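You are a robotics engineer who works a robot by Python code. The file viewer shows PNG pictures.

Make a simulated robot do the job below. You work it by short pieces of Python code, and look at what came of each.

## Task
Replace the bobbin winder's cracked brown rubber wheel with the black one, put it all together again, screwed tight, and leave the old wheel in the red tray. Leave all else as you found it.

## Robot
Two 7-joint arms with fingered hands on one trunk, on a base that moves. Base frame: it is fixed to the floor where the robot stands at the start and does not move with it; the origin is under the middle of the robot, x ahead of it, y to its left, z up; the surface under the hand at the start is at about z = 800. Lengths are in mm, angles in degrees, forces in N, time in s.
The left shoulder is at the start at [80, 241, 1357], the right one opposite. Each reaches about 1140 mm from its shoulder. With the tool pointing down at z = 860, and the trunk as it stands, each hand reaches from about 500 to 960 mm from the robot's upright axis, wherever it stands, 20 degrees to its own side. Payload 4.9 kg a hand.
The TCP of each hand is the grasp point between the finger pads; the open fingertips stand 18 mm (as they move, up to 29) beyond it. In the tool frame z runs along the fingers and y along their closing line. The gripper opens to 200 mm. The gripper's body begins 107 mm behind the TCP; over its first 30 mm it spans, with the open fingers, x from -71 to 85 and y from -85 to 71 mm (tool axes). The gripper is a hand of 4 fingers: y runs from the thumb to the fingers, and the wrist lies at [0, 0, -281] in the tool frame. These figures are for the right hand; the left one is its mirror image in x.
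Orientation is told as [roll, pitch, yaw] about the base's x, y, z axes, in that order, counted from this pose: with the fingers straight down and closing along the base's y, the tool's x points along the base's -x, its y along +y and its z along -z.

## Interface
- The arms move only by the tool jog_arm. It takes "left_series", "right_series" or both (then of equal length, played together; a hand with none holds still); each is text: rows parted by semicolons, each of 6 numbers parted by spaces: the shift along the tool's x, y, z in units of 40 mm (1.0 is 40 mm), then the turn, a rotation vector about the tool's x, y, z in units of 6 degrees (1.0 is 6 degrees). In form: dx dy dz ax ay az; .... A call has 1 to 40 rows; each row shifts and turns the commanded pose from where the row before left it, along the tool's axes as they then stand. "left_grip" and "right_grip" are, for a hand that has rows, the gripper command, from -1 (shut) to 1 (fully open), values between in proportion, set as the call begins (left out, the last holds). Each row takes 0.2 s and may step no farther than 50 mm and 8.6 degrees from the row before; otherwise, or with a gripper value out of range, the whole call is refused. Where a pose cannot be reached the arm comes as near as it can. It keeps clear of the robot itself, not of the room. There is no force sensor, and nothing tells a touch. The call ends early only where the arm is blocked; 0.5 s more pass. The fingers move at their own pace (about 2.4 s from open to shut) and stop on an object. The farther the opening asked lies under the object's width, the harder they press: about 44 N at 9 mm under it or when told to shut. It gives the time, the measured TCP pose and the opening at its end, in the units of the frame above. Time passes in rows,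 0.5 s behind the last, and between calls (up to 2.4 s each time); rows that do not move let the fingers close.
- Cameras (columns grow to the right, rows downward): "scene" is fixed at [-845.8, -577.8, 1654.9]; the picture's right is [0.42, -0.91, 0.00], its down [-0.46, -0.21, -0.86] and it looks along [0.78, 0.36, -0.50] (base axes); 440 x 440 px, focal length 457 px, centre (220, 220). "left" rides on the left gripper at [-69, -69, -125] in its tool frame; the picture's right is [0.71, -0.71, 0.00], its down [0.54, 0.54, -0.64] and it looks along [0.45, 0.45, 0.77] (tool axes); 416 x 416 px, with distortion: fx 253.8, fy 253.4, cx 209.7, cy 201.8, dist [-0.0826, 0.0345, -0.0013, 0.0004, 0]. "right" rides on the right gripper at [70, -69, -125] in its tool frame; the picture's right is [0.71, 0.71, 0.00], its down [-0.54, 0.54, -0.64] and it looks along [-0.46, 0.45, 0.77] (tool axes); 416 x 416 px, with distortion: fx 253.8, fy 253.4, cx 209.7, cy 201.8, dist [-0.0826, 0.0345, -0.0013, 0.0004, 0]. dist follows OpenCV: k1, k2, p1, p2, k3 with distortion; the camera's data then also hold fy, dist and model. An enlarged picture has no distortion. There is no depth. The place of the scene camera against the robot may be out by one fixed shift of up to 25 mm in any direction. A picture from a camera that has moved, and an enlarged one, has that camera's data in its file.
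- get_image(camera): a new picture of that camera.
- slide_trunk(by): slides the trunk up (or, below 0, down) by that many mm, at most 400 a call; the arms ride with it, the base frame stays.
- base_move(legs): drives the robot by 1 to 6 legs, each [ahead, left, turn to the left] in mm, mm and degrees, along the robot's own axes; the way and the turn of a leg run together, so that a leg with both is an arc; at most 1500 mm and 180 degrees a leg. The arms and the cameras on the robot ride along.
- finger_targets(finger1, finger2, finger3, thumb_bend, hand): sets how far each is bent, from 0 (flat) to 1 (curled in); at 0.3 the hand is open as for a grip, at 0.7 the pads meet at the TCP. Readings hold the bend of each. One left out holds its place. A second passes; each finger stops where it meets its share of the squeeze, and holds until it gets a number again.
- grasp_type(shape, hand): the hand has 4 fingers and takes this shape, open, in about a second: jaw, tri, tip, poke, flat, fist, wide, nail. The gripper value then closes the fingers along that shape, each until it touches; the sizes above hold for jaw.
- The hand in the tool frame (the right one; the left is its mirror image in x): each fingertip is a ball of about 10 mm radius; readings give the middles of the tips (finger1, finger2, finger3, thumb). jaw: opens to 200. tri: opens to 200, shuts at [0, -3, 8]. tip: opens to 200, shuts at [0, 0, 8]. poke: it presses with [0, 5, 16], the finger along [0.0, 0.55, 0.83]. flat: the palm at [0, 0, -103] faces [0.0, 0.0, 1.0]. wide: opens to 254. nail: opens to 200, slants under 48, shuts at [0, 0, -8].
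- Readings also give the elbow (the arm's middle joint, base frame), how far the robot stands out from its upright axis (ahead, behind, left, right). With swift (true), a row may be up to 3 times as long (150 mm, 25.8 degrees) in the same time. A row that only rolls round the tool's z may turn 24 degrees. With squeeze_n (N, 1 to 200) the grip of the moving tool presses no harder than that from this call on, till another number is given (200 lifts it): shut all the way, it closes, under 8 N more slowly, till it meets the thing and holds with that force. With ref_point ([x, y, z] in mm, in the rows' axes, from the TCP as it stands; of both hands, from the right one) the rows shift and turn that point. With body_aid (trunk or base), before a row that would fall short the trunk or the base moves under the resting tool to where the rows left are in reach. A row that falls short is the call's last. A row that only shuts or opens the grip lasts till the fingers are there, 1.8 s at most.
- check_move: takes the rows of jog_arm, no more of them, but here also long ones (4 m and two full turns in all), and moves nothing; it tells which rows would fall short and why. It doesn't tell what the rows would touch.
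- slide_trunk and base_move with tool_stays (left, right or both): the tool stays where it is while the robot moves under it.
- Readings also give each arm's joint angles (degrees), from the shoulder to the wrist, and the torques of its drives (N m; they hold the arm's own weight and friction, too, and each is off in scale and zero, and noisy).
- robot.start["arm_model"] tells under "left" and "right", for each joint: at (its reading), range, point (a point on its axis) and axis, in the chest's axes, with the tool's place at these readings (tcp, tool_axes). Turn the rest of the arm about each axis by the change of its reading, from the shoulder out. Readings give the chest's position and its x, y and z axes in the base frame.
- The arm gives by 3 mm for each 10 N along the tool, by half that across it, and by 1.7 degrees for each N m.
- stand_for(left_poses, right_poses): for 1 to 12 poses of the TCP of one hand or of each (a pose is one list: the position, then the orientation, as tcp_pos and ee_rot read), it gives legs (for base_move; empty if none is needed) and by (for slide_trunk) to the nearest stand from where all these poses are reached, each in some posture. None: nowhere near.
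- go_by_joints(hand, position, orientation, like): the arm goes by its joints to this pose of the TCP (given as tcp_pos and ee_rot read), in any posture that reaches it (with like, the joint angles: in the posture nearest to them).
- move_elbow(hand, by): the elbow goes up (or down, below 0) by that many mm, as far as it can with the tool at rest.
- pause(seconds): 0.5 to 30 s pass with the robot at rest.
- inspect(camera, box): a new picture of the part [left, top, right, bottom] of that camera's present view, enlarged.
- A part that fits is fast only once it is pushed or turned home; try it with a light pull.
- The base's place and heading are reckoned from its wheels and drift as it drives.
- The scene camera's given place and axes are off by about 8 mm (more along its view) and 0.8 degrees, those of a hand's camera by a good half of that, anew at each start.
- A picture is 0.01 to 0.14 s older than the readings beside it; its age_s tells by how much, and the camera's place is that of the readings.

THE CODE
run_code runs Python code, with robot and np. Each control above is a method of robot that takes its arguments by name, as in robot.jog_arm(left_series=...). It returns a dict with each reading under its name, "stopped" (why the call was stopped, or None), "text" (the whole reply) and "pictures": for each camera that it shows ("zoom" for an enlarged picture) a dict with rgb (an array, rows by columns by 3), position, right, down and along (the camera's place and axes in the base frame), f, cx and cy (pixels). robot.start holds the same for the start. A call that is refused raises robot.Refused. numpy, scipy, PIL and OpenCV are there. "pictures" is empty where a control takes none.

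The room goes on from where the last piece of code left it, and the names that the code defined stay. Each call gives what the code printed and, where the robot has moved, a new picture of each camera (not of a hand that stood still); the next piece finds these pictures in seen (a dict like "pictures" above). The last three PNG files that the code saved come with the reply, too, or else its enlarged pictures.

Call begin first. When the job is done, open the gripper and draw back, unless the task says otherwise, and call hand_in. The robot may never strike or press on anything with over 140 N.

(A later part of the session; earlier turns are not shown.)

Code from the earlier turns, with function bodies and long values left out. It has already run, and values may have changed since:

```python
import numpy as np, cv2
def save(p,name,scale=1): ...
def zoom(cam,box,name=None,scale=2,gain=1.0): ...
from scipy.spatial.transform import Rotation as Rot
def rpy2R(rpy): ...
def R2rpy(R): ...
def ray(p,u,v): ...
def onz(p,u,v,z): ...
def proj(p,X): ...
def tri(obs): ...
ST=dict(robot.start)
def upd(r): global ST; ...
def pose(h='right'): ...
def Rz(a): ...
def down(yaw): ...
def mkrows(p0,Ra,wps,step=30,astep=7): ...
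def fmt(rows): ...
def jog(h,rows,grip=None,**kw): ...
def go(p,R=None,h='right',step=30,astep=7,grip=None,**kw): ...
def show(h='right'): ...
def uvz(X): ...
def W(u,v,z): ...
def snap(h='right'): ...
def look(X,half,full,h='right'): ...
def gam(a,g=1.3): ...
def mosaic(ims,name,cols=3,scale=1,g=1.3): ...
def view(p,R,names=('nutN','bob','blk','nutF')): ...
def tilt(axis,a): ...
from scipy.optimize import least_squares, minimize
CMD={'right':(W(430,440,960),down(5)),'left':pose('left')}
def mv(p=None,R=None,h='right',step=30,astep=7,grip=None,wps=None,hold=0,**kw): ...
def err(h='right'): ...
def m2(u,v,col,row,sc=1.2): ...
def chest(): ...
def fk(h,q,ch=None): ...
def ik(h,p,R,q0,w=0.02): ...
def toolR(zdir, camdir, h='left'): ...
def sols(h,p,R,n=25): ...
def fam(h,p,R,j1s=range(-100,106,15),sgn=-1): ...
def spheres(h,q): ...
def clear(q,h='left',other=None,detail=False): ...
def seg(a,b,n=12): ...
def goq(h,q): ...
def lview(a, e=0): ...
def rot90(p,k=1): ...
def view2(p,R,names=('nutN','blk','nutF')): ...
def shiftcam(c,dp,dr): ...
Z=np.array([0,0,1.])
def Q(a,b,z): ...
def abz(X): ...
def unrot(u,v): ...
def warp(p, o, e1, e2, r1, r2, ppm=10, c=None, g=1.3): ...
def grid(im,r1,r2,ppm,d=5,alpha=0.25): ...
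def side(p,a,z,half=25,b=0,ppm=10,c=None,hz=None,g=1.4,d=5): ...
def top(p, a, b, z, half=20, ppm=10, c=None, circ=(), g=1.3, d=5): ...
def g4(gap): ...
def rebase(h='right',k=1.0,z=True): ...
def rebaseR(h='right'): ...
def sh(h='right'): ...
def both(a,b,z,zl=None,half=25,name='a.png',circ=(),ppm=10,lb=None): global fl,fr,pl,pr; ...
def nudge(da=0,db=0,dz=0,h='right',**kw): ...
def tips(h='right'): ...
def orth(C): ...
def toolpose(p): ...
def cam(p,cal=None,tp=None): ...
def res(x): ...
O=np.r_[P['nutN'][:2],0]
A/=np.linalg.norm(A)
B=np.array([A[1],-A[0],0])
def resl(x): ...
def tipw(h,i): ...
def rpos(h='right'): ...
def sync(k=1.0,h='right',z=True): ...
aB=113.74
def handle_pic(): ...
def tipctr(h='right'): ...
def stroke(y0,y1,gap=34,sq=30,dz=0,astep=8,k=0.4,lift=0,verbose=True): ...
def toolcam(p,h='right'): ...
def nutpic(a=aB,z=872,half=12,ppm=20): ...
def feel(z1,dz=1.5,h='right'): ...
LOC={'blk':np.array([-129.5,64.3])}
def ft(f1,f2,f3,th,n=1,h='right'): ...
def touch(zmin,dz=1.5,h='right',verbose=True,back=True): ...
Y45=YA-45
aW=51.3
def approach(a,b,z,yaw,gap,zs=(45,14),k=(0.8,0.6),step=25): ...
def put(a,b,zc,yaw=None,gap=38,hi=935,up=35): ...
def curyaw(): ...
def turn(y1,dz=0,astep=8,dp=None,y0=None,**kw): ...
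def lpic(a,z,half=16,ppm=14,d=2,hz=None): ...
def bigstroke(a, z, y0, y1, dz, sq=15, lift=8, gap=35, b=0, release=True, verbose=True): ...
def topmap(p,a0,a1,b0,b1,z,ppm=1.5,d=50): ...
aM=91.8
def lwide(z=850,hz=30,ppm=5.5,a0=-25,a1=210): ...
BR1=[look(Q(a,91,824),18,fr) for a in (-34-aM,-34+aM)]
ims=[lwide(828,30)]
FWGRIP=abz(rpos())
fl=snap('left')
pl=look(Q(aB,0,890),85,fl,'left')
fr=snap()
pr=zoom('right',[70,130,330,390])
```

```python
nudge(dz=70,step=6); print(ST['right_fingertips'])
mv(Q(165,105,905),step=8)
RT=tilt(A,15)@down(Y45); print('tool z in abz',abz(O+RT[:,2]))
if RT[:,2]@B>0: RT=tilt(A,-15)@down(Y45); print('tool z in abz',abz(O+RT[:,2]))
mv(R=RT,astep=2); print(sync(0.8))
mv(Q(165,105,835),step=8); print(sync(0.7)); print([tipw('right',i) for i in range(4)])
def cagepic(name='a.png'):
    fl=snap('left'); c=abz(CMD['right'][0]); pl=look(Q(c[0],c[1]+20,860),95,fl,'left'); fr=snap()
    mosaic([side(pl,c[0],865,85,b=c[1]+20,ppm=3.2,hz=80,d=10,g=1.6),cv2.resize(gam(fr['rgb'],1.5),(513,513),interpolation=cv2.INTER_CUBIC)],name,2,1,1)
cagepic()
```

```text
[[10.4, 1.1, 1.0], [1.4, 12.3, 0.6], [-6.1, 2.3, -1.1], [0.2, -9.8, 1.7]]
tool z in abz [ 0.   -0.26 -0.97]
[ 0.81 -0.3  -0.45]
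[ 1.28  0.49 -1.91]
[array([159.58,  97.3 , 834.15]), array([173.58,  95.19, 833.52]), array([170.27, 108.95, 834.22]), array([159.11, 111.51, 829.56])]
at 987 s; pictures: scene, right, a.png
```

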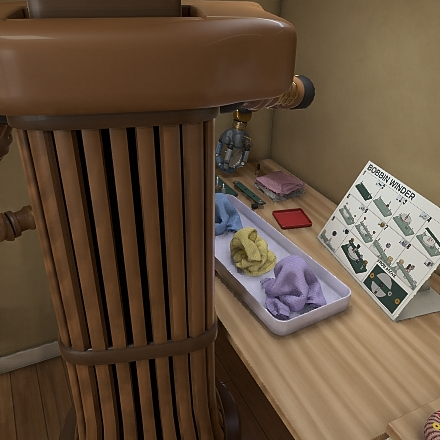

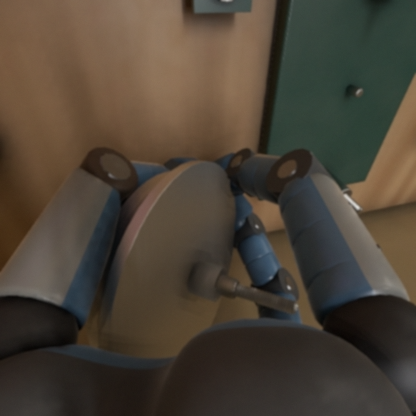

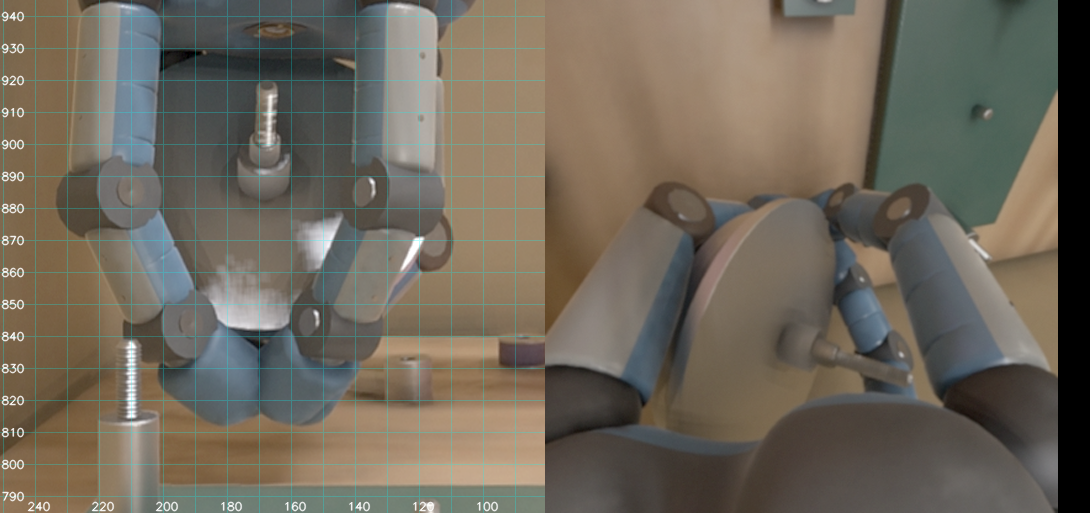

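```python
def openstep(gap,b=105,a=165,sq=20):
    r=gap/2+10; mv(Q(a,b,821.5+0.183*r),step=3); mv(grip=g4(gap),squeeze_n=sq); mv(hold=1)
    print(gap,ST['right_finger_gap'],abz(rpos()),[tipw('right',i).round().tolist() for i in range(4)])
def cage2():
    fl=snap('left'); c=abz(CMD['right'][0]); pl=look(Q(c[0],c[1]+20,860),95,fl,'left'); fr=snap()
    return [side(pl,c[0],860,80,b=c[1]+20,ppm=2.6,hz=80,d=10,g=1.6),gam(fr['rgb'],1.5)]
ims=[]
for g in (8,16,24): openstep(g)
ims+=cage2()
for g in (32,40): openstep(g)
ims+=cage2()
mosaic(ims,'a.png',2,1,1)
```

```text
8 21.9 [163.56 105.18 822.62] [[157.0, 98.0, 824.0], [171.0, 95.0, 824.0], [170.0, 109.0, 823.0], [156.0, 113.0, 819.0]]
16 21.9 [163.52 105.21 822.58] [[157.0, 98.0, 824.0], [171.0, 95.0, 824.0], [170.0, 109.0, 823.0], [156.0, 113.0, 819.0]]
24 23.3 [164.16 104.99 824.68] [[156.0, 95.0, 826.0], [174.0, 92.0, 825.0], [170.0, 109.0, 825.0], [154.0, 113.0, 818.0]]
32 28.6 [163.65 105.15 825.65] [[148.0, 89.0, 823.0], [180.0, 86.0, 822.0], [178.0, 117.0, 814.0], [147.0, 120.0, 813.0]]
40 41.6 [164.33 105.49 827.48] [[145.0, 87.0, 826.0], [183.0, 86.0, 827.0], [182.0, 124.0, 816.0], [145.0, 124.0, 815.0]]
at 1000 s; pictures: scene, right, a.png
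```

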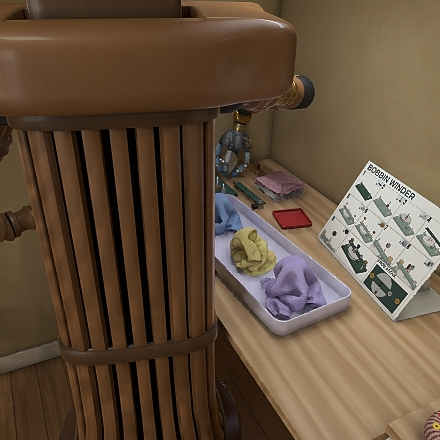

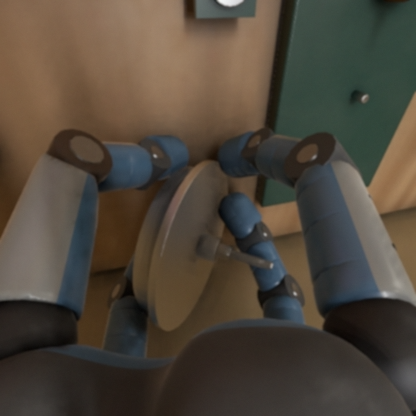

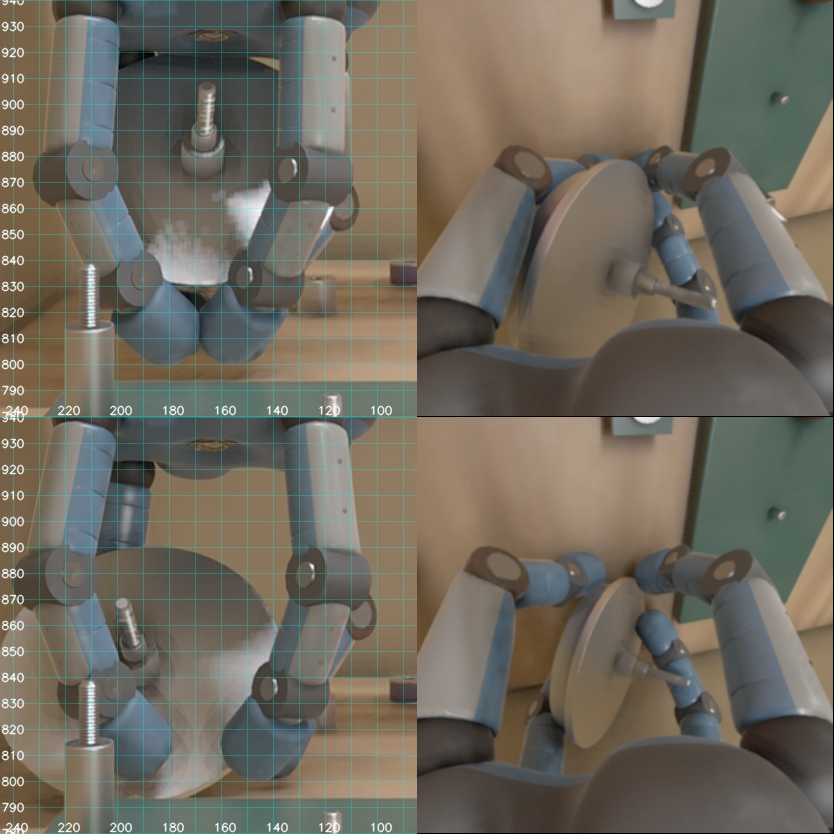

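```python
def fwpics(c=None):
    global pl,pr
    c=Q(185,125,850) if c is None else c
    fl=snap('left'); pl=look(c,75,fl,'left'); fr=snap(); pr=look(c,60,fr)
    mosaic([pl,pr],'a.png',2,1.6,1.6)
fwpics(); print(ST['right_fingertips'])
```

```text
[[25.7, -1.5, 6.4], [-0.2, 26.1, 5.6], [-27.1, -1.9, 6.6], [-0.8, -28.6, 7.5]]
at 1000 s; pictures: a.png
```

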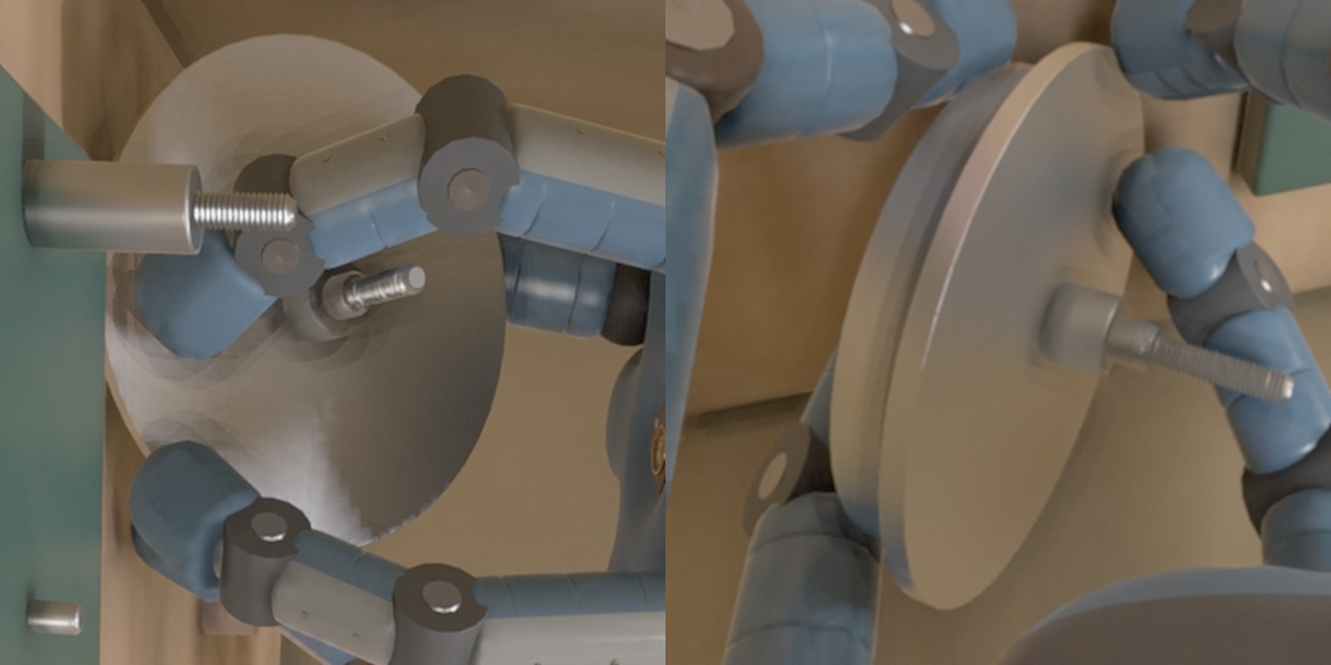

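```python
def fitfw(rimL,rimR,tipL,tipR,x0,sc=1.6):
    cl,cr=cam(pl),cam(pr)
    def pts(v,right): return [(u/sc-(416 if right else 0),w/sc) for u,w in v]
    def f(x):
        C=Q(*x[:3]); n=A*x[3]+B*x[4]+Z; n/=np.linalg.norm(n); out=[]
        for c,rim,tip,rt in ((cl,rimL,tipL,0),(cr,rimR,tipR,1)):
            for u,v in pts(rim,rt):
                o,d=ray(c,u,v); X=o+d*((C-o)@n)/(d@n); out.append((np.linalg.norm(X-C)-54.5)*0.7)
            if tip is not None:
                o,d=ray(c,*pts([tip],rt)[0]); T=C+n*46.3-o; out+=list(T-d*(T@d))
        return out
    s=least_squares(f,x0); x=s.x; n=np.array([x[3],x[4],1]);n/=np.linalg.norm(n)
    tl=np.degrees(np.arccos(n[2])); 
    print('centre',x[:3].round(1),'axis',n.round(2),'tilt',round(tl,1),'rms',np.std(s.fun).round(2),'low z',round(min(x[2]-3.7*n[2]-54.5*np.sin(np.radians(tl)),x[2]-16*n[2]-48.2*np.sin(np.radians(tl))),1))
    return x
xf=fitfw([(290,34),(180,70),(400,77),(505,300),(470,450),(400,524),(115,400)],[(1090,43),(985,170),(930,330),(905,520),(945,608),(1020,555),(1085,420),(1143,120)],(416,277),(1288,385),[190,120,845,0,-1.3])
print([tipw('right',i) for i in range(4)])
```

```text
centre [190.1 114.1 845.8] axis [-0.03 -0.8   0.6 ] tilt 53.3 rms 0.5 low z 797.6
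[array([145.33,  87.32, 825.83]), array([183.16,  86.32, 827.01]), array([182.46, 123.54, 815.94]), array([144.99, 123.63, 814.9 ])]
at 1000 s; pictures: none, as the robot has not moved
```

```python
def fingerline(r):
    k=[22,68,110]; th=[np.interp(r,k,v) for v in ([4.3,26,33],[-26.6,-0.5,25],[-51,-39,-2])]
    pts=[np.array([57,-113.])]
    for l,t in zip((66,42.5,27),th): pts.append(pts[-1]+l*np.array([np.sin(np.radians(t)),np.cos(np.radians(t))]))
    pts=np.array(pts); pts+=np.outer([0,.3,.7,1],np.array([r,8])-pts[-1])
    return np.vstack([np.linspace(pts[i],pts[i+1],12) for i in range(3)])
DIRS=[(1,0),(0,1),(-1,0),(0,-1)]
def handpts(c,R,r):
    fl_=fingerline(r); M=np.c_[A,B,Z].T@R
    return [np.array(c)+np.c_[fl_[:,0]*dx,fl_[:,0]*dy,fl_[:,1]]@M.T for dx,dy in DIRS]
def discd(X,a0,b0,ph,zt=799.5):
    s_,c_=np.sin(np.radians(ph)),np.cos(np.radians(ph)); n=np.array([0,-s_,c_]); C=np.array([a0,b0+48.2*c_,zt+48.2*s_])
    D=X-C; h=D@n; rad=np.linalg.norm(D-np.outer(h,n),axis=1); out=[]
    for R_,h0,h1 in ((48.2,0,12.3),(54.5,12.3,16),(8,16,28),(4,28,62)):
        dr=rad-R_; dh=np.maximum(h0-h,h-h1); out.append(np.where((dr<0)&(dh<0),np.maximum(dr,dh),np.hypot(np.maximum(dr,0),np.maximum(dh,0))))
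    return np.min(out,0)-10.5
def settle(c,R,r,a0=190,b0=98,ph0=60):
    H=handpts(c,R,r); ph=ph0
    while ph>0 and min(discd(H[2],a0,b0,ph).min(),discd(H[3],a0,b0,ph).min())>0: ph-=0.5
    ds=[discd(h,a0,b0,ph) for h in H]; i=ds[2].argmin()
    return ph,[round(d.min()) for d in ds],i,H[2][i].round(),[h[-1].round().tolist() for h in H]
print(settle([164.3,105.5,827.5],RT,27.5))
PATH=[(162,104,30,15),(159,104,36,15),(155,104,43,15),(151,105,50,15),(146,107,58,15),(142,111,66,15),(140,118,68,15),(139,126,68,14),(138,134,68,13),(138,142,68,12),(139,149,68,11),(140,155,68,11),(141,160,68,11),(142,166,68,11)]
ph=58
for a,b,r,t in PATH:
    Rr=tilt(A,t*np.sign(Rot.from_matrix(RT@down(Y45).T).as_rotvec()@A))@down(Y45); z=813.8+8*np.cos(np.radians(t))+0.707*r*np.sin(np.radians(t))
    o=settle([a,b,z],Rr,r,ph0=ph+3); ph=o[0]; print((a,b,round(z,1),r,t),o)
```

```text
(53.5, [0, -1, 0, 0], np.int64(35), array([184., 122., 815.]), [[145.0, 85.0, 825.0], [184.0, 85.0, 825.0], [184.0, 122.0, 815.0], [145.0, 122.0, 815.0]])
(162, 104, np.float64(827.0), 30, 15) (53.5, [4, 2, 0, 2], np.int64(9), array([208., 164., 873.]), [[141.0, 81.0, 825.0], [183.0, 81.0, 825.0], [183.0, 122.0, 814.0], [141.0, 122.0, 814.0]])
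(159, 104, np.float64(828.1), 36, 15) (52.5, [12, 3, 0, 8], np.int64(9), array([207., 166., 874.]), [[134.0, 77.0, 827.0], [184.0, 77.0, 827.0], [184.0, 127.0, 814.0], [134.0, 127.0, 814.0]])
(155, 104, np.float64(829.4), 43, 15) (50.5, [22, 7, -1, 15], np.int64(10), array([206., 167., 870.]), [[125.0, 73.0, 830.0], [185.0, 73.0, 830.0], [185.0, 131.0, 814.0], [125.0, 131.0, 814.0]])
(151, 105, np.float64(830.7), 50, 15) (48.5, [31, 10, 0, 23], np.int64(10), array([204., 171., 872.]), [[116.0, 69.0, 832.0], [186.0, 69.0, 832.0], [186.0, 137.0, 814.0], [116.0, 137.0, 814.0]])
(146, 107, np.float64(832.1), 58, 15) (45.5, [42, 15, 0, 33], np.int64(13), array([203., 174., 864.]), [[105.0, 65.0, 835.0], [187.0, 65.0, 835.0], [187.0, 145.0, 814.0], [105.0, 145.0, 814.0]])
(142, 111, np.float64(833.6), 66, 15) (41.0, [52, 20, 0, 43], np.int64(15), array([202., 180., 859.]), [[95.0, 64.0, 838.0], [189.0, 64.0, 838.0], [189.0, 154.0, 814.0], [95.0, 154.0, 814.0]])
(140, 118, np.float64(834.0), 68, 15) (35.5, [53, 21, 0, 46], np.int64(17), array([200., 186., 852.]), [[92.0, 69.0, 839.0], [188.0, 69.0, 839.0], [188.0, 162.0, 814.0], [92.0, 162.0, 814.0]])
(139, 126, np.float64(833.2), 68, 14) (29.5, [51, 16, 0, 48], np.int64(19), array([199., 191., 845.]), [[91.0, 77.0, 837.0], [187.0, 77.0, 837.0], [187.0, 171.0, 814.0], [91.0, 171.0, 814.0]])
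(138, 134, np.float64(832.4), 68, 13) (23.0, [49, 12, 0, 49], np.int64(22), array([198., 196., 835.]), [[90.0, 85.0, 835.0], [186.0, 85.0, 835.0], [186.0, 179.0, 814.0], [90.0, 179.0, 814.0]])
(138, 142, np.float64(831.6), 68, 12) (19.0, [46, 7, 0, 50], np.int64(29), array([193., 196., 823.]), [[90.0, 93.0, 834.0], [186.0, 93.0, 834.0], [186.0, 187.0, 814.0], [90.0, 187.0, 814.0]])
(139, 149, np.float64(830.8), 68, 11) (15.5, [43, 4, 0, 51], np.int64(32), array([190., 199., 819.]), [[91.0, 100.0, 832.0], [187.0, 100.0, 832.0], [187.0, 195.0, 814.0], [91.0, 195.0, 814.0]])
(140, 155, np.float64(830.8), 68, 11) (12.0, [41, 4, 0, 51], np.int64(35), array([188., 201., 814.]), [[92.0, 106.0, 832.0], [188.0, 106.0, 832.0], [188.0, 201.0, 814.0], [92.0, 201.0, 814.0]])
(141, 160, np.float64(830.8), 68, 11) (5.5, [40, 5, 0, 50], np.int64(34), array([190., 207., 815.]), [[93.0, 111.0, 832.0], [189.0, 111.0, 832.0], [189.0, 206.0, 814.0], [93.0, 206.0, 814.0]])
(142, 166, np.float64(830.8), 68, 11) (0.0, [38, 6, 0, 51], np.int64(35), array([190., 212., 814.]), [[94.0, 117.0, 832.0], [190.0, 117.0, 832.0], [190.0, 212.0, 814.0], [94.0, 212.0, 814.0]])
at 1000 s; pictures: none, as the robot has not moved
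```

```python
def pathstep(a,b,r):
    z=813.8+7.73+0.183*r
    mv(Q(a,b,z),grip=g4(2*r-20),step=2.5,hold=1)
for a,b,r,t in PATH[:5]: pathstep(a,b,r)
print(ST['right_finger_gap'],abz(rpos()),[tipw('right',i).round().tolist() for i in range(4)])
fwpics(Q(185,125,845))
```

```text
96.4 [145.45 106.35 831.88] [[106.0, 66.0, 834.0], [187.0, 66.0, 835.0], [189.0, 146.0, 813.0], [105.0, 145.0, 813.0]]
at 1006 s; pictures: scene, right, a.png
```

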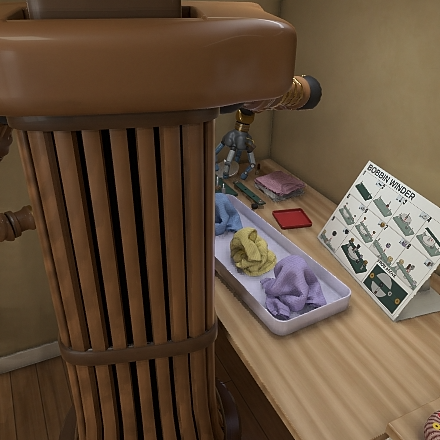

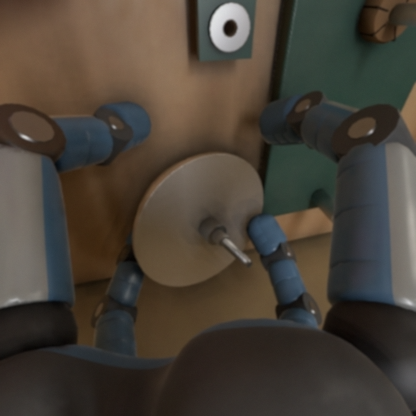

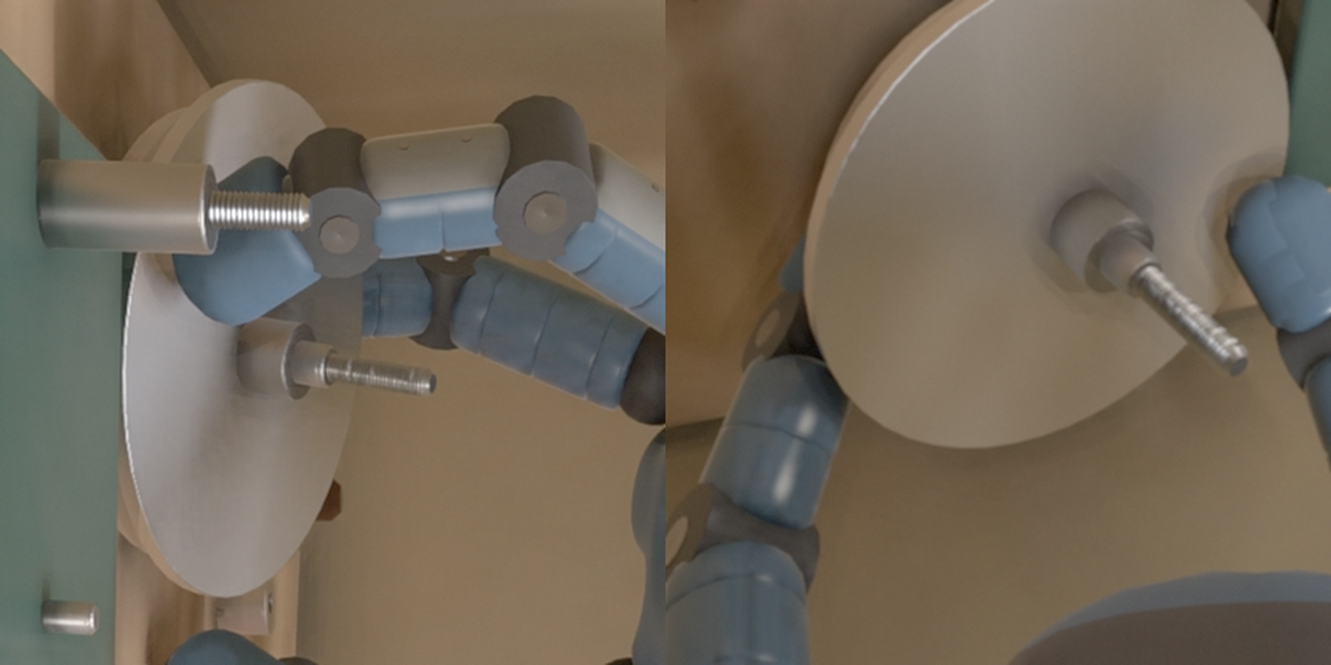

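```python
xf=fitfw([(255,82),(300,97),(362,300),(335,470),(280,570),(225,596),(160,540),(124,380),(130,280)],[(880,102),(820,220),(820,350),(880,420),(970,448),(1100,410),(1180,350),(1286,150),(1260,30)],(433,382),(1238,367),[180,110,830,0,-0.3])
```

```text
centre [177.6 105.4 830.5] axis [-0.14 -0.3   0.94] tilt 19.3 rms 0.48 low z 799.4
at 1006 s; pictures: none, as the robot has not moved
```

```python
ims=[]
for i in range(4):
    nudge(4.5,7.5,0.2,step=1.5); ims.append(snap())
print(abz(rpos()),[tipw('right',i).round().tolist() for i in range(4)])
fl=snap('left'); pl=look(Q(180,115,820),70,fl,'left'); ims.append(side(pl,180,830,65,b=115,ppm=3.2,d=10))
mosaic(ims,'a.png',3,1,1.3)
```

```text
[162.36 137.39 833.17] [[122.0, 97.0, 836.0], [203.0, 97.0, 837.0], [203.0, 174.0, 816.0], [121.0, 176.0, 815.0]]
at 1012 s; pictures: scene, right, a.png
```

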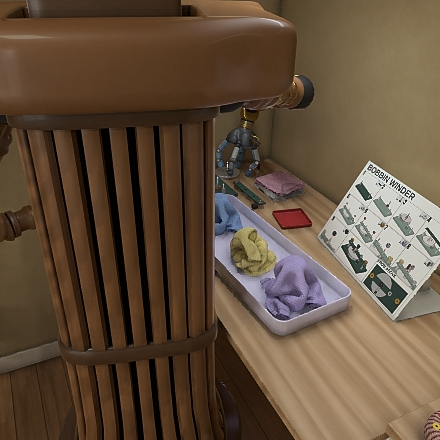

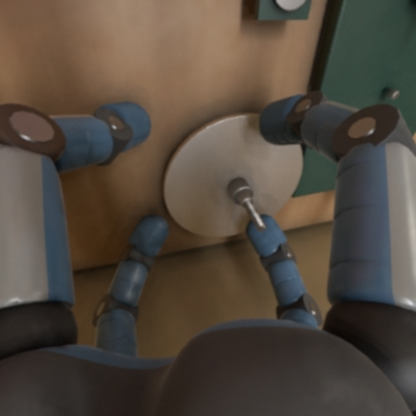

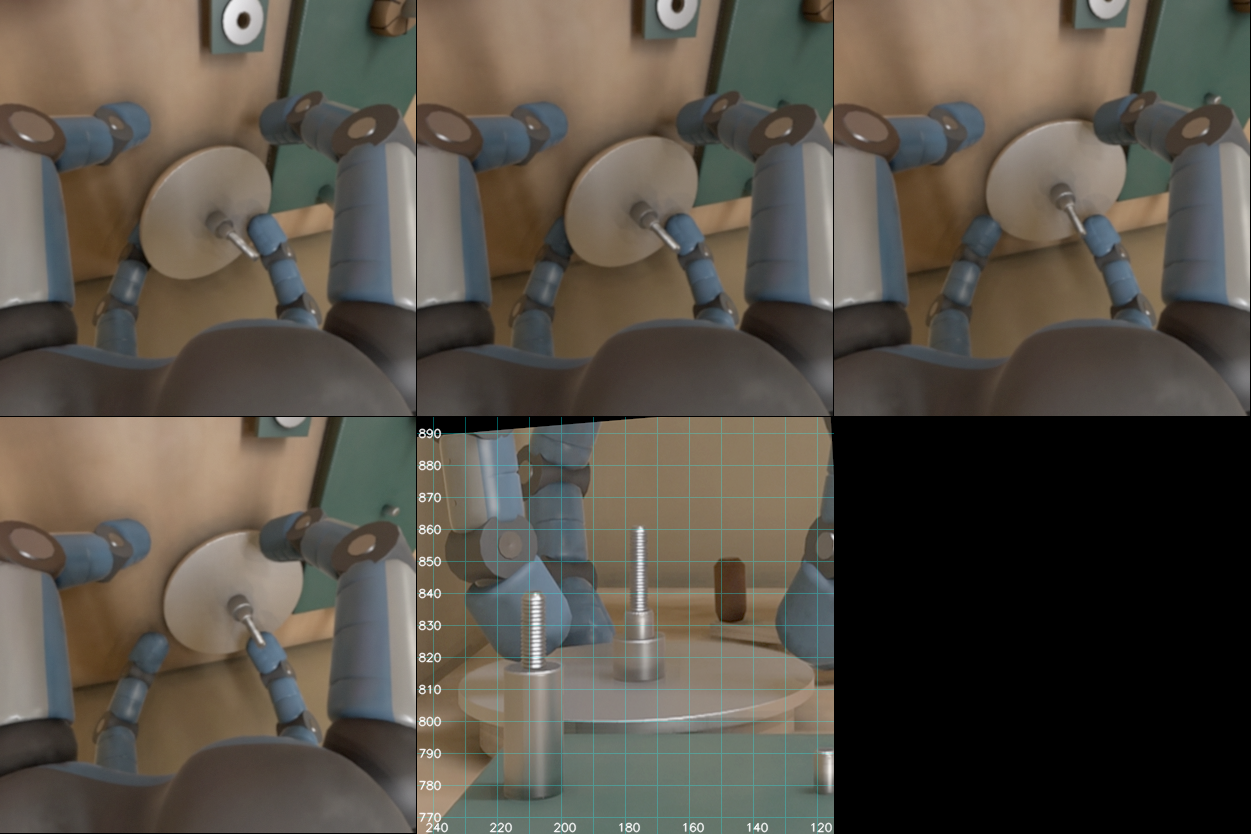

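```python
nudge(0,0,110,step=10)
mv(Q(150,110,950),down(Y45),astep=4,grip=0.2,hold=2); fr=snap(); pr=look(Q(177,109,820),65,fr)
ims=[top(pr,177,109,816.5,60,3.4,d=10,circ=[(177,109,54.5)])]
mv(Q(aW,0,930),step=20)
approach(aW,0,832.6,Y45,42,zs=(60,18))
fr=snap(); pr=look(Q(aW,0,826),28,fr); ims.append(top(pr,aW,0,826,20,10,circ=[(aW,0,14)])); ims.append(lpic(aW,828,25,8,d=5))
mosaic(ims,'a.png',3,1,1)
```

```text
approach [-0.95 -1.4  -0.02] [-0.76  1.3   1.7 ] [-0.4   0.74  1.35]
at 1022 s; pictures: scene, right, a.png
```

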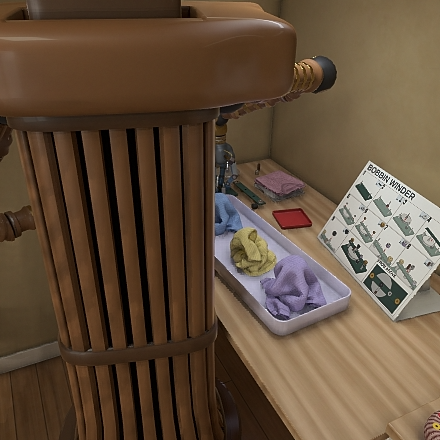

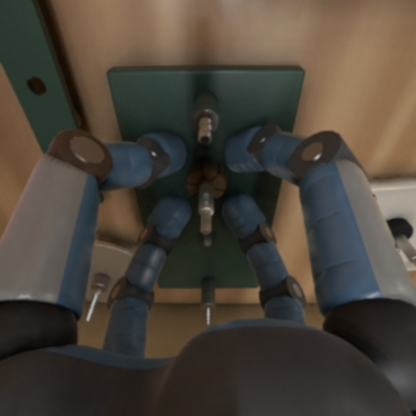

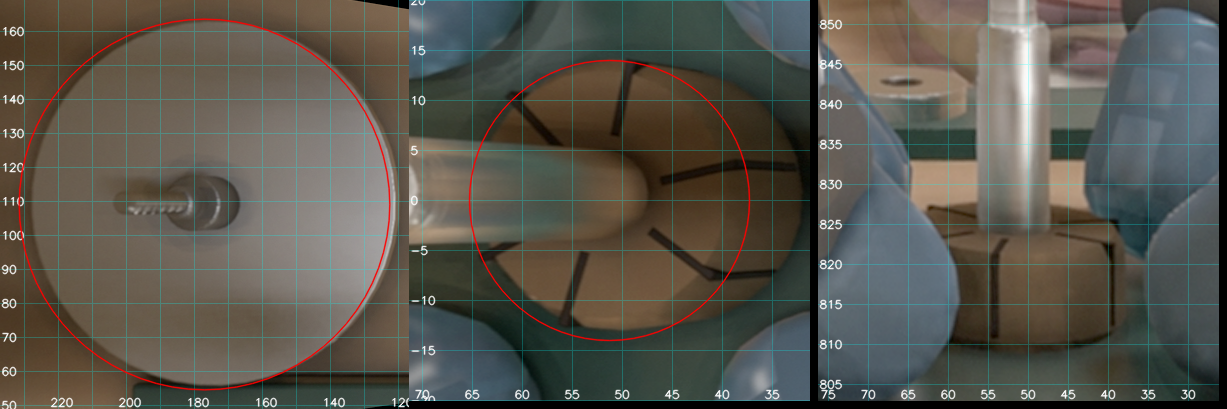

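```python
LOC['fw']=np.array([175.3,109.6])
nudge(0.3,-0.4,-2.0); print(abz(rpos()))
mv(grip=-1,squeeze_n=10); mv(hold=1); sh(); tips(); WGRIP=abz(rpos())
nudge(dz=5,step=1.7); ims=[lpic(aW,832,25,8,d=5)]; tips()
nudge(dz=15,step=3); ims.append(lpic(aW,835,25,8,d=5)); tips(); print(abz(rpos()))
ims.append(snap()); mosaic(ims,'a.png',3,1,1)
```

```text
[ 50.87   0.44 833.54]
right abz [ 51.01   0.41 832.4 ] rot [-0.1, -0.1, 7.2] err [-0.59  0.81  1.8 ] gap 24.8 t 1024.4
  tips [20.8 21.1 21.3 20.7] z [6.7 7.4 7.1 7.4] ctr ab [0.32 0.04]
  tips [20.8 21.1 21.3 20.7] z [6.7 7.4 7.1 7.4] ctr ab [0.32 0.04]
  tips [20.8 21.1 21.3 20.7] z [6.7 7.4 7.1 7.4] ctr ab [0.32 0.04]
[ 50.88  -0.23 851.24]
at 1027 s; pictures: scene, right, a.png
```

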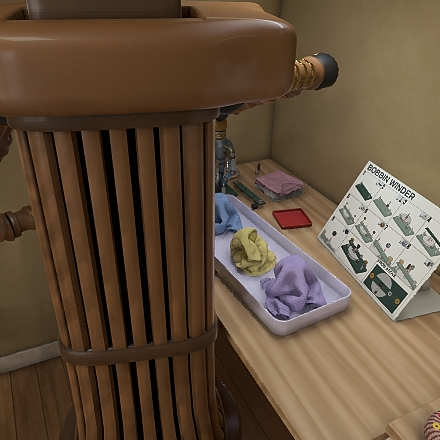

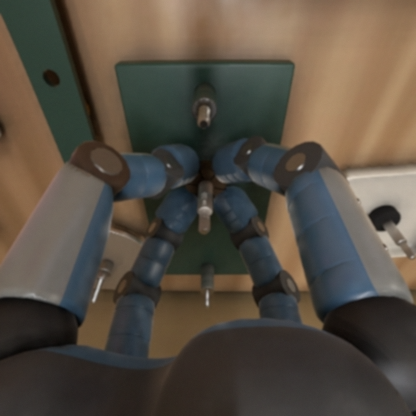

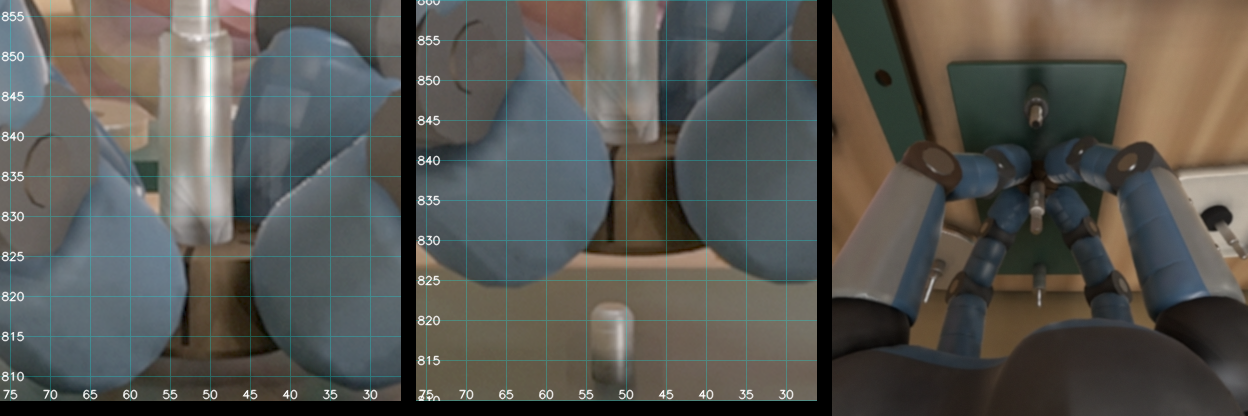

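```python
nudge(dz=110,step=12)
mv(Q(-100,110,985),down(Y45-90),step=20)
p0,Ra=CMD['right']; print(robot.check_move(right_series=fmt(mkrows(p0,Ra,[(Q(-245,150,985),Ra),(Q(-250,133,822),Ra)])))['text'])
mv(Q(-235,170,985),step=20); show(); print(abz(np.array(ST['right_elbow'])))
fr=snap(); mosaic([topmap(fr,-400,-100,40,290,812,2,d=25),gam(zoom('scene',[240,100,400,260])['rgb'],1.3)],'a.png',2,1,1)
```

```text
every row is in reach
right fingertips at the last pose, as now bent (base frame): [[549.0, -206.0, 815.0], [571.0, -223.0, 815.0], [554.0, -246.0, 815.0], [532.0, -228.0, 815.0]]
right [590.4, -236.8, 987.4] [-0.1, 0.0, -82.4] gap 24.3 J [101.0, 103.2, -111.5, 125.5, 88.6, -65.0, 50.6] elb [354.4, -530.1, 1445.3] t 1034.4
[-610.82  165.69 1445.3 ]
at 1034 s; pictures: scene, right, a.png
```

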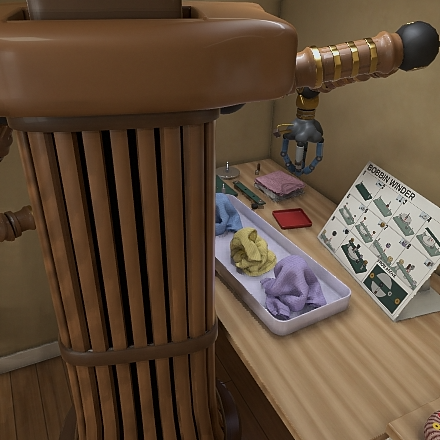

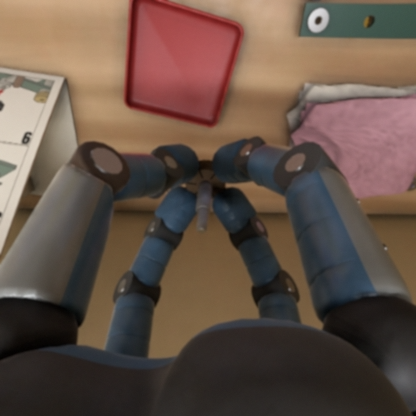

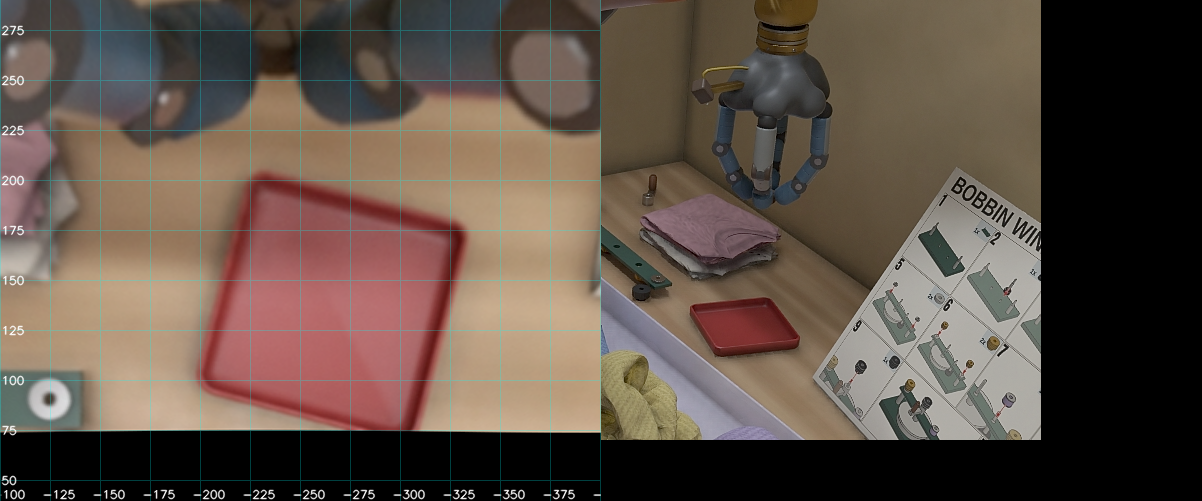

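```python
put(-264,137,822,Y45-105,gap=42,hi=960,up=70)
fr=snap(); show(); mosaic([topmap(fr,-340,-190,70,220,812,3,d=25),gam(zoom('scene',[255,180,330,255])['rgb'],1.3)],'a.png',2,1,1)
```

```text
[1.28 1.39 4.51]
contact at 831.0 [(np.float64(830.7), np.float64(832.5)), (np.float64(829.2), np.float64(832.3)), (np.float64(827.7), np.float64(831.6)), (np.float64(826.2), np.float64(831.2)), (np.float64(824.7), np.float64(831.0))]
[-263.05  138.53  831.3 ]
right [544.5, -238.4, 899.2] [-0.1, -0.1, -97.4] gap 42.2 J [99.9, 100.0, -122.9, 128.3, 76.6, -58.2, 72.5] elb [357.8, -533.9, 1409.0] t 1044.3
at 1044 s; pictures: scene, right, a.png
```

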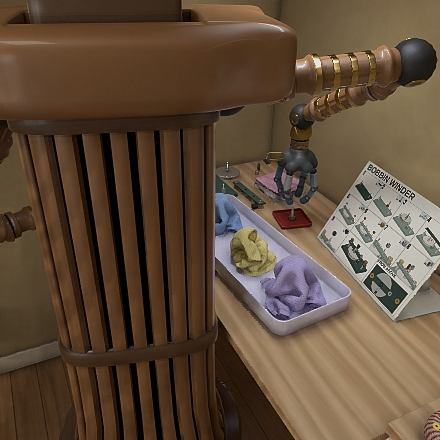

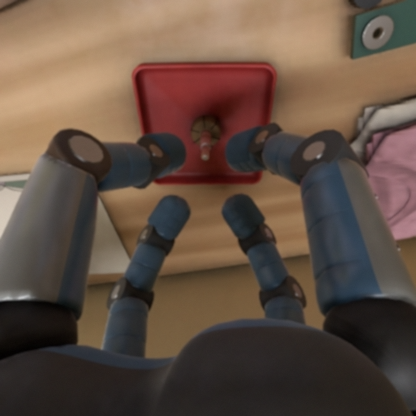

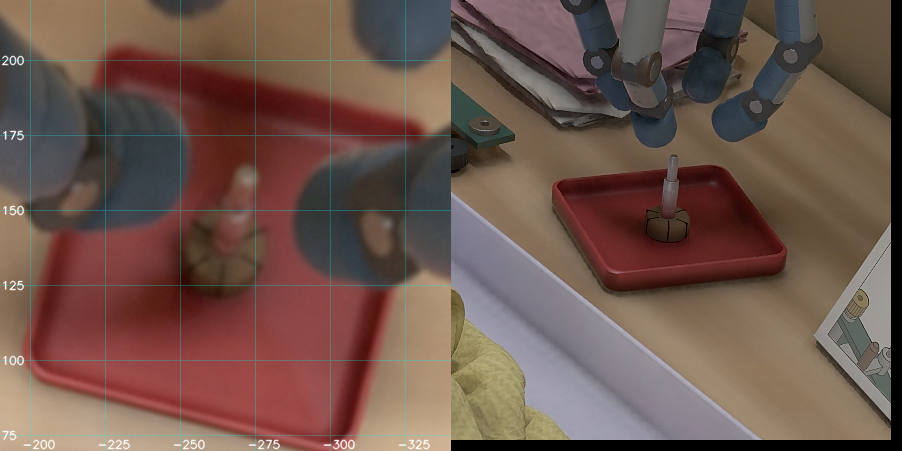

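```python
pa=look(Q(-264,137,835),35,fr)
mv(Q(-264,137,930)); mv(R=down(Y45)); mv(Q(-240,137,930),grip=0.2,hold=2); fr=snap(); pb=look(Q(-264,137,835),35,fr)
mosaic([pa,pb],'a.png',2,1.3,1.6)
```

```text
at 1050 s; pictures: scene, right, a.png
```

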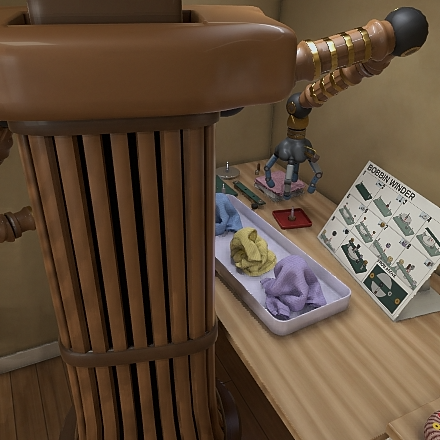

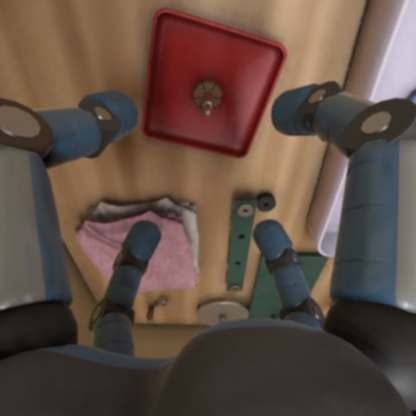

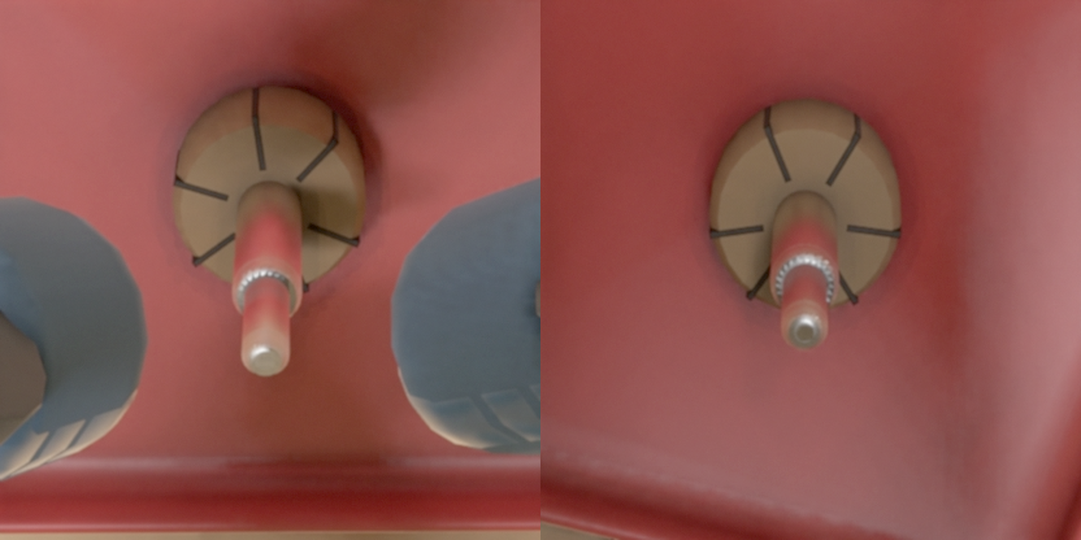

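```python
X,e=tri([(cam(pa),265/1.3,360/1.3),(cam(pb),805/1.3-416,331/1.3)]); print(abz(X),e)
# left hand back, out of the way of the white tray
sync(1,'left'); LVP=CMD['left'][0].copy(); mv(LVP-B*75+Z*5,h='left',step=15); print([tipw('left',i) for i in range(4)])
mv(Q(-100,80,960),step=25); mv(Q(90,0,935),step=25,grip=0.5); show()
fr=snap(); PIN=[look(Q(a,0,820),14,fr) for a in (aW,aB)]
mv(Q(116.5,-168,935),step=25,hold=1); fr=snap(); pw=look(Q(116.5,-170,835),35,fr)
mosaic([top(p,a,0,822.3,10,20,d=2,g=1.5) for p,a in zip(PIN,(aW,aB))]+[gam(pw['rgb'],1.6)],'a.png',3,1,1)
```

```text
[-264.65  137.72  855.43] [0.14, 0.14]
[array([ 117.75, -335.99,  856.51]), array([   6.86, -289.2 ,  856.49]), array([  12.43, -273.78,  975.87]), array([ 123.96, -321.4 ,  975.88])]
right [653.2, 125.3, 935.6] [0.2, -0.1, 7.5] gap 145.3 J [52.2, 98.5, -115.9, 103.7, 92.5, -62.8, -12.8] elb [575.2, -242.3, 1404.5] t 1056.9
at 1059 s; pictures: scene, right, left, a.png
```

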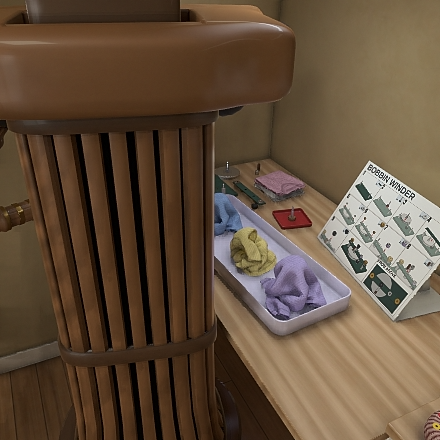

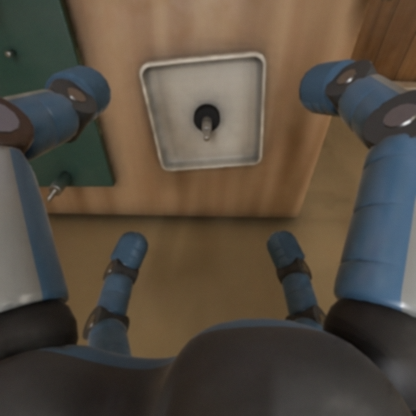

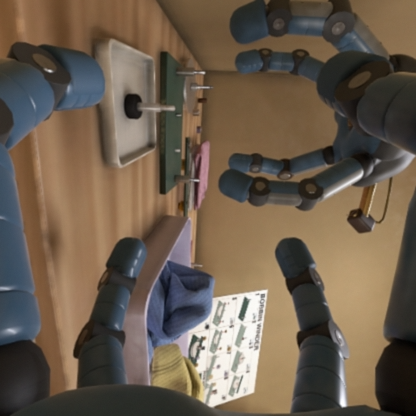

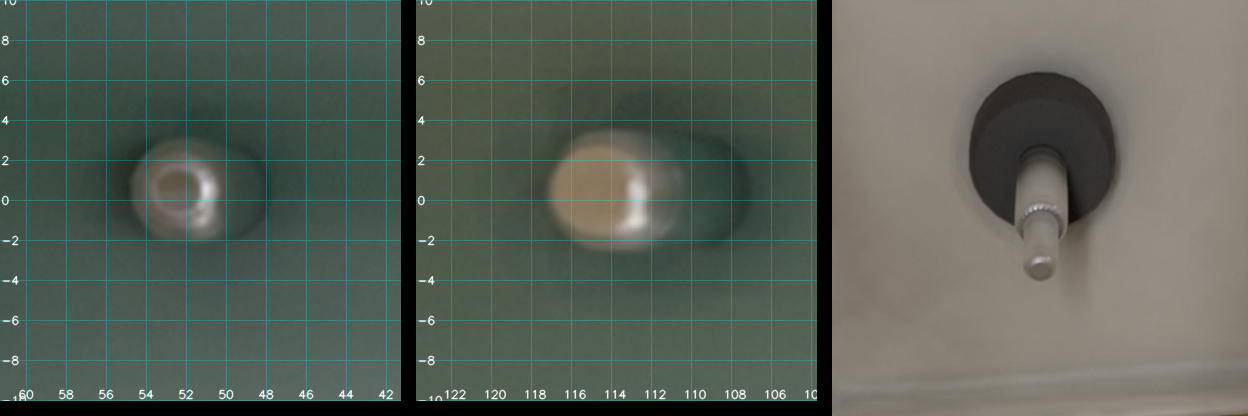

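```python
print([abz(onz(cam(pw),u,v,z)) for u,v,z in [(1040-832,266,855.4),(1042-832,162,814.7)]])
mv(Q(116.5,-168,960)); mv(grip=-1,squeeze_n=12); mv(hold=3); print(ST['right_finger_gap'],ST['right_fingertips'],ST['right_bend'])
mv(grip=g4(30)); fl=snap('left'); pl=look(Q(116.5,-170,830),32,fl,'left')
mosaic([side(pl,116.5,830,30,b=-170,ppm=9)],'a.png',1,1,1)
```

```text
[array([ 117.28, -170.56,  855.4 ]), array([ 116.72, -170.54,  814.7 ])]
0.0 [[8.2, 1.0, 8.6], [-0.3, 11.5, 10.2], [-8.5, 1.0, 9.8], [0.3, -9.8, 9.9]] [0.7, 0.68, 0.69, 0.7]
at 1067 s; pictures: scene, right, a.png
```

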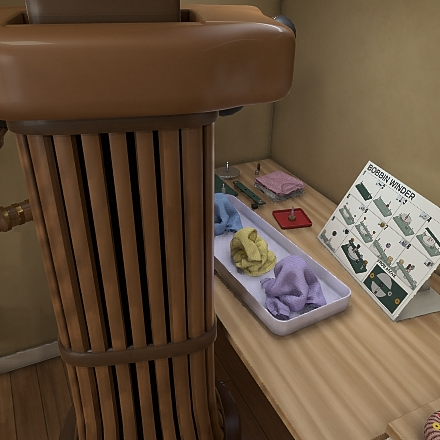

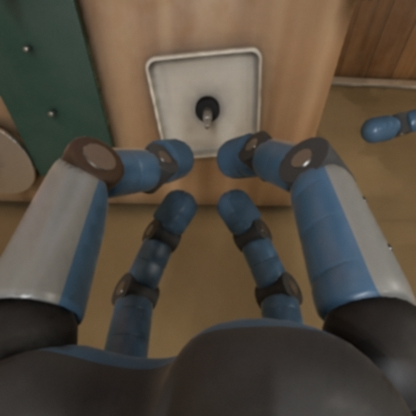

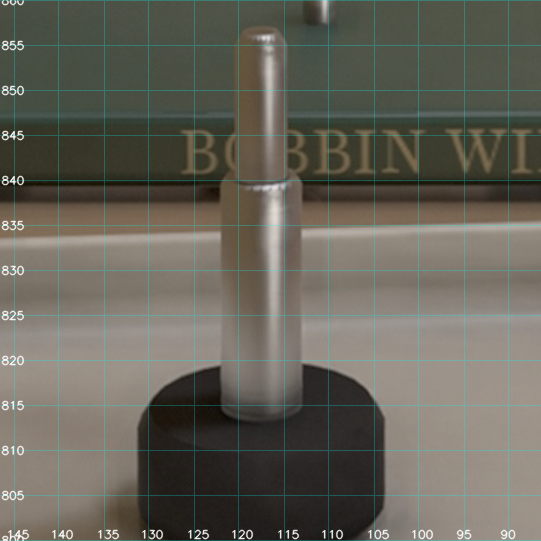

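```python
approach(117,-170.5,837.5,Y45,26,zs=(55,22))
fr=snap(); pr=look(Q(117,-170.5,840),25,fr); ims=[top(pr,117,-170.5,840,20,10,circ=[(117,-170.5,4.5)])]
mv(grip=-1,squeeze_n=18); mv(hold=1); sh(); print(ST['right_fingertips'])
nudge(dz=30,step=4); print(abz(rpos()),ST['right_fingertips'])
fl=snap('left'); pl=look(Q(117,-170,860),32,fl,'left'); ims.append(side(pl,117,860,32,b=-170,ppm=6.3))
ims.append(gam(zoom('right',[172,140,242,210])['rgb'],1.6))
mosaic(ims,'a.png',3,1,1)
```

```text
approach [ 0.12 -2.61 -0.94] [-1.2   0.18 -1.18] [0.35 1.82 0.21]
right abz [ 117.68 -167.92  837.  ] rot [0.2, -0.2, 7.5] err [ 0.68  2.58 -0.5 ] gap 5.1 t 1073.4
[[11.4, 0.5, 7.6], [-0.3, 10.9, 8.8], [-10.6, 1.0, 7.5], [0.1, -11.5, 7.3]]
[ 115.29 -170.11  866.82] [[11.4, 0.5, 7.6], [-0.3, 10.9, 8.8], [-10.6, 1.0, 7.5], [0.1, -11.5, 7.3]]
at 1075 s; pictures: scene, right, a.png
```

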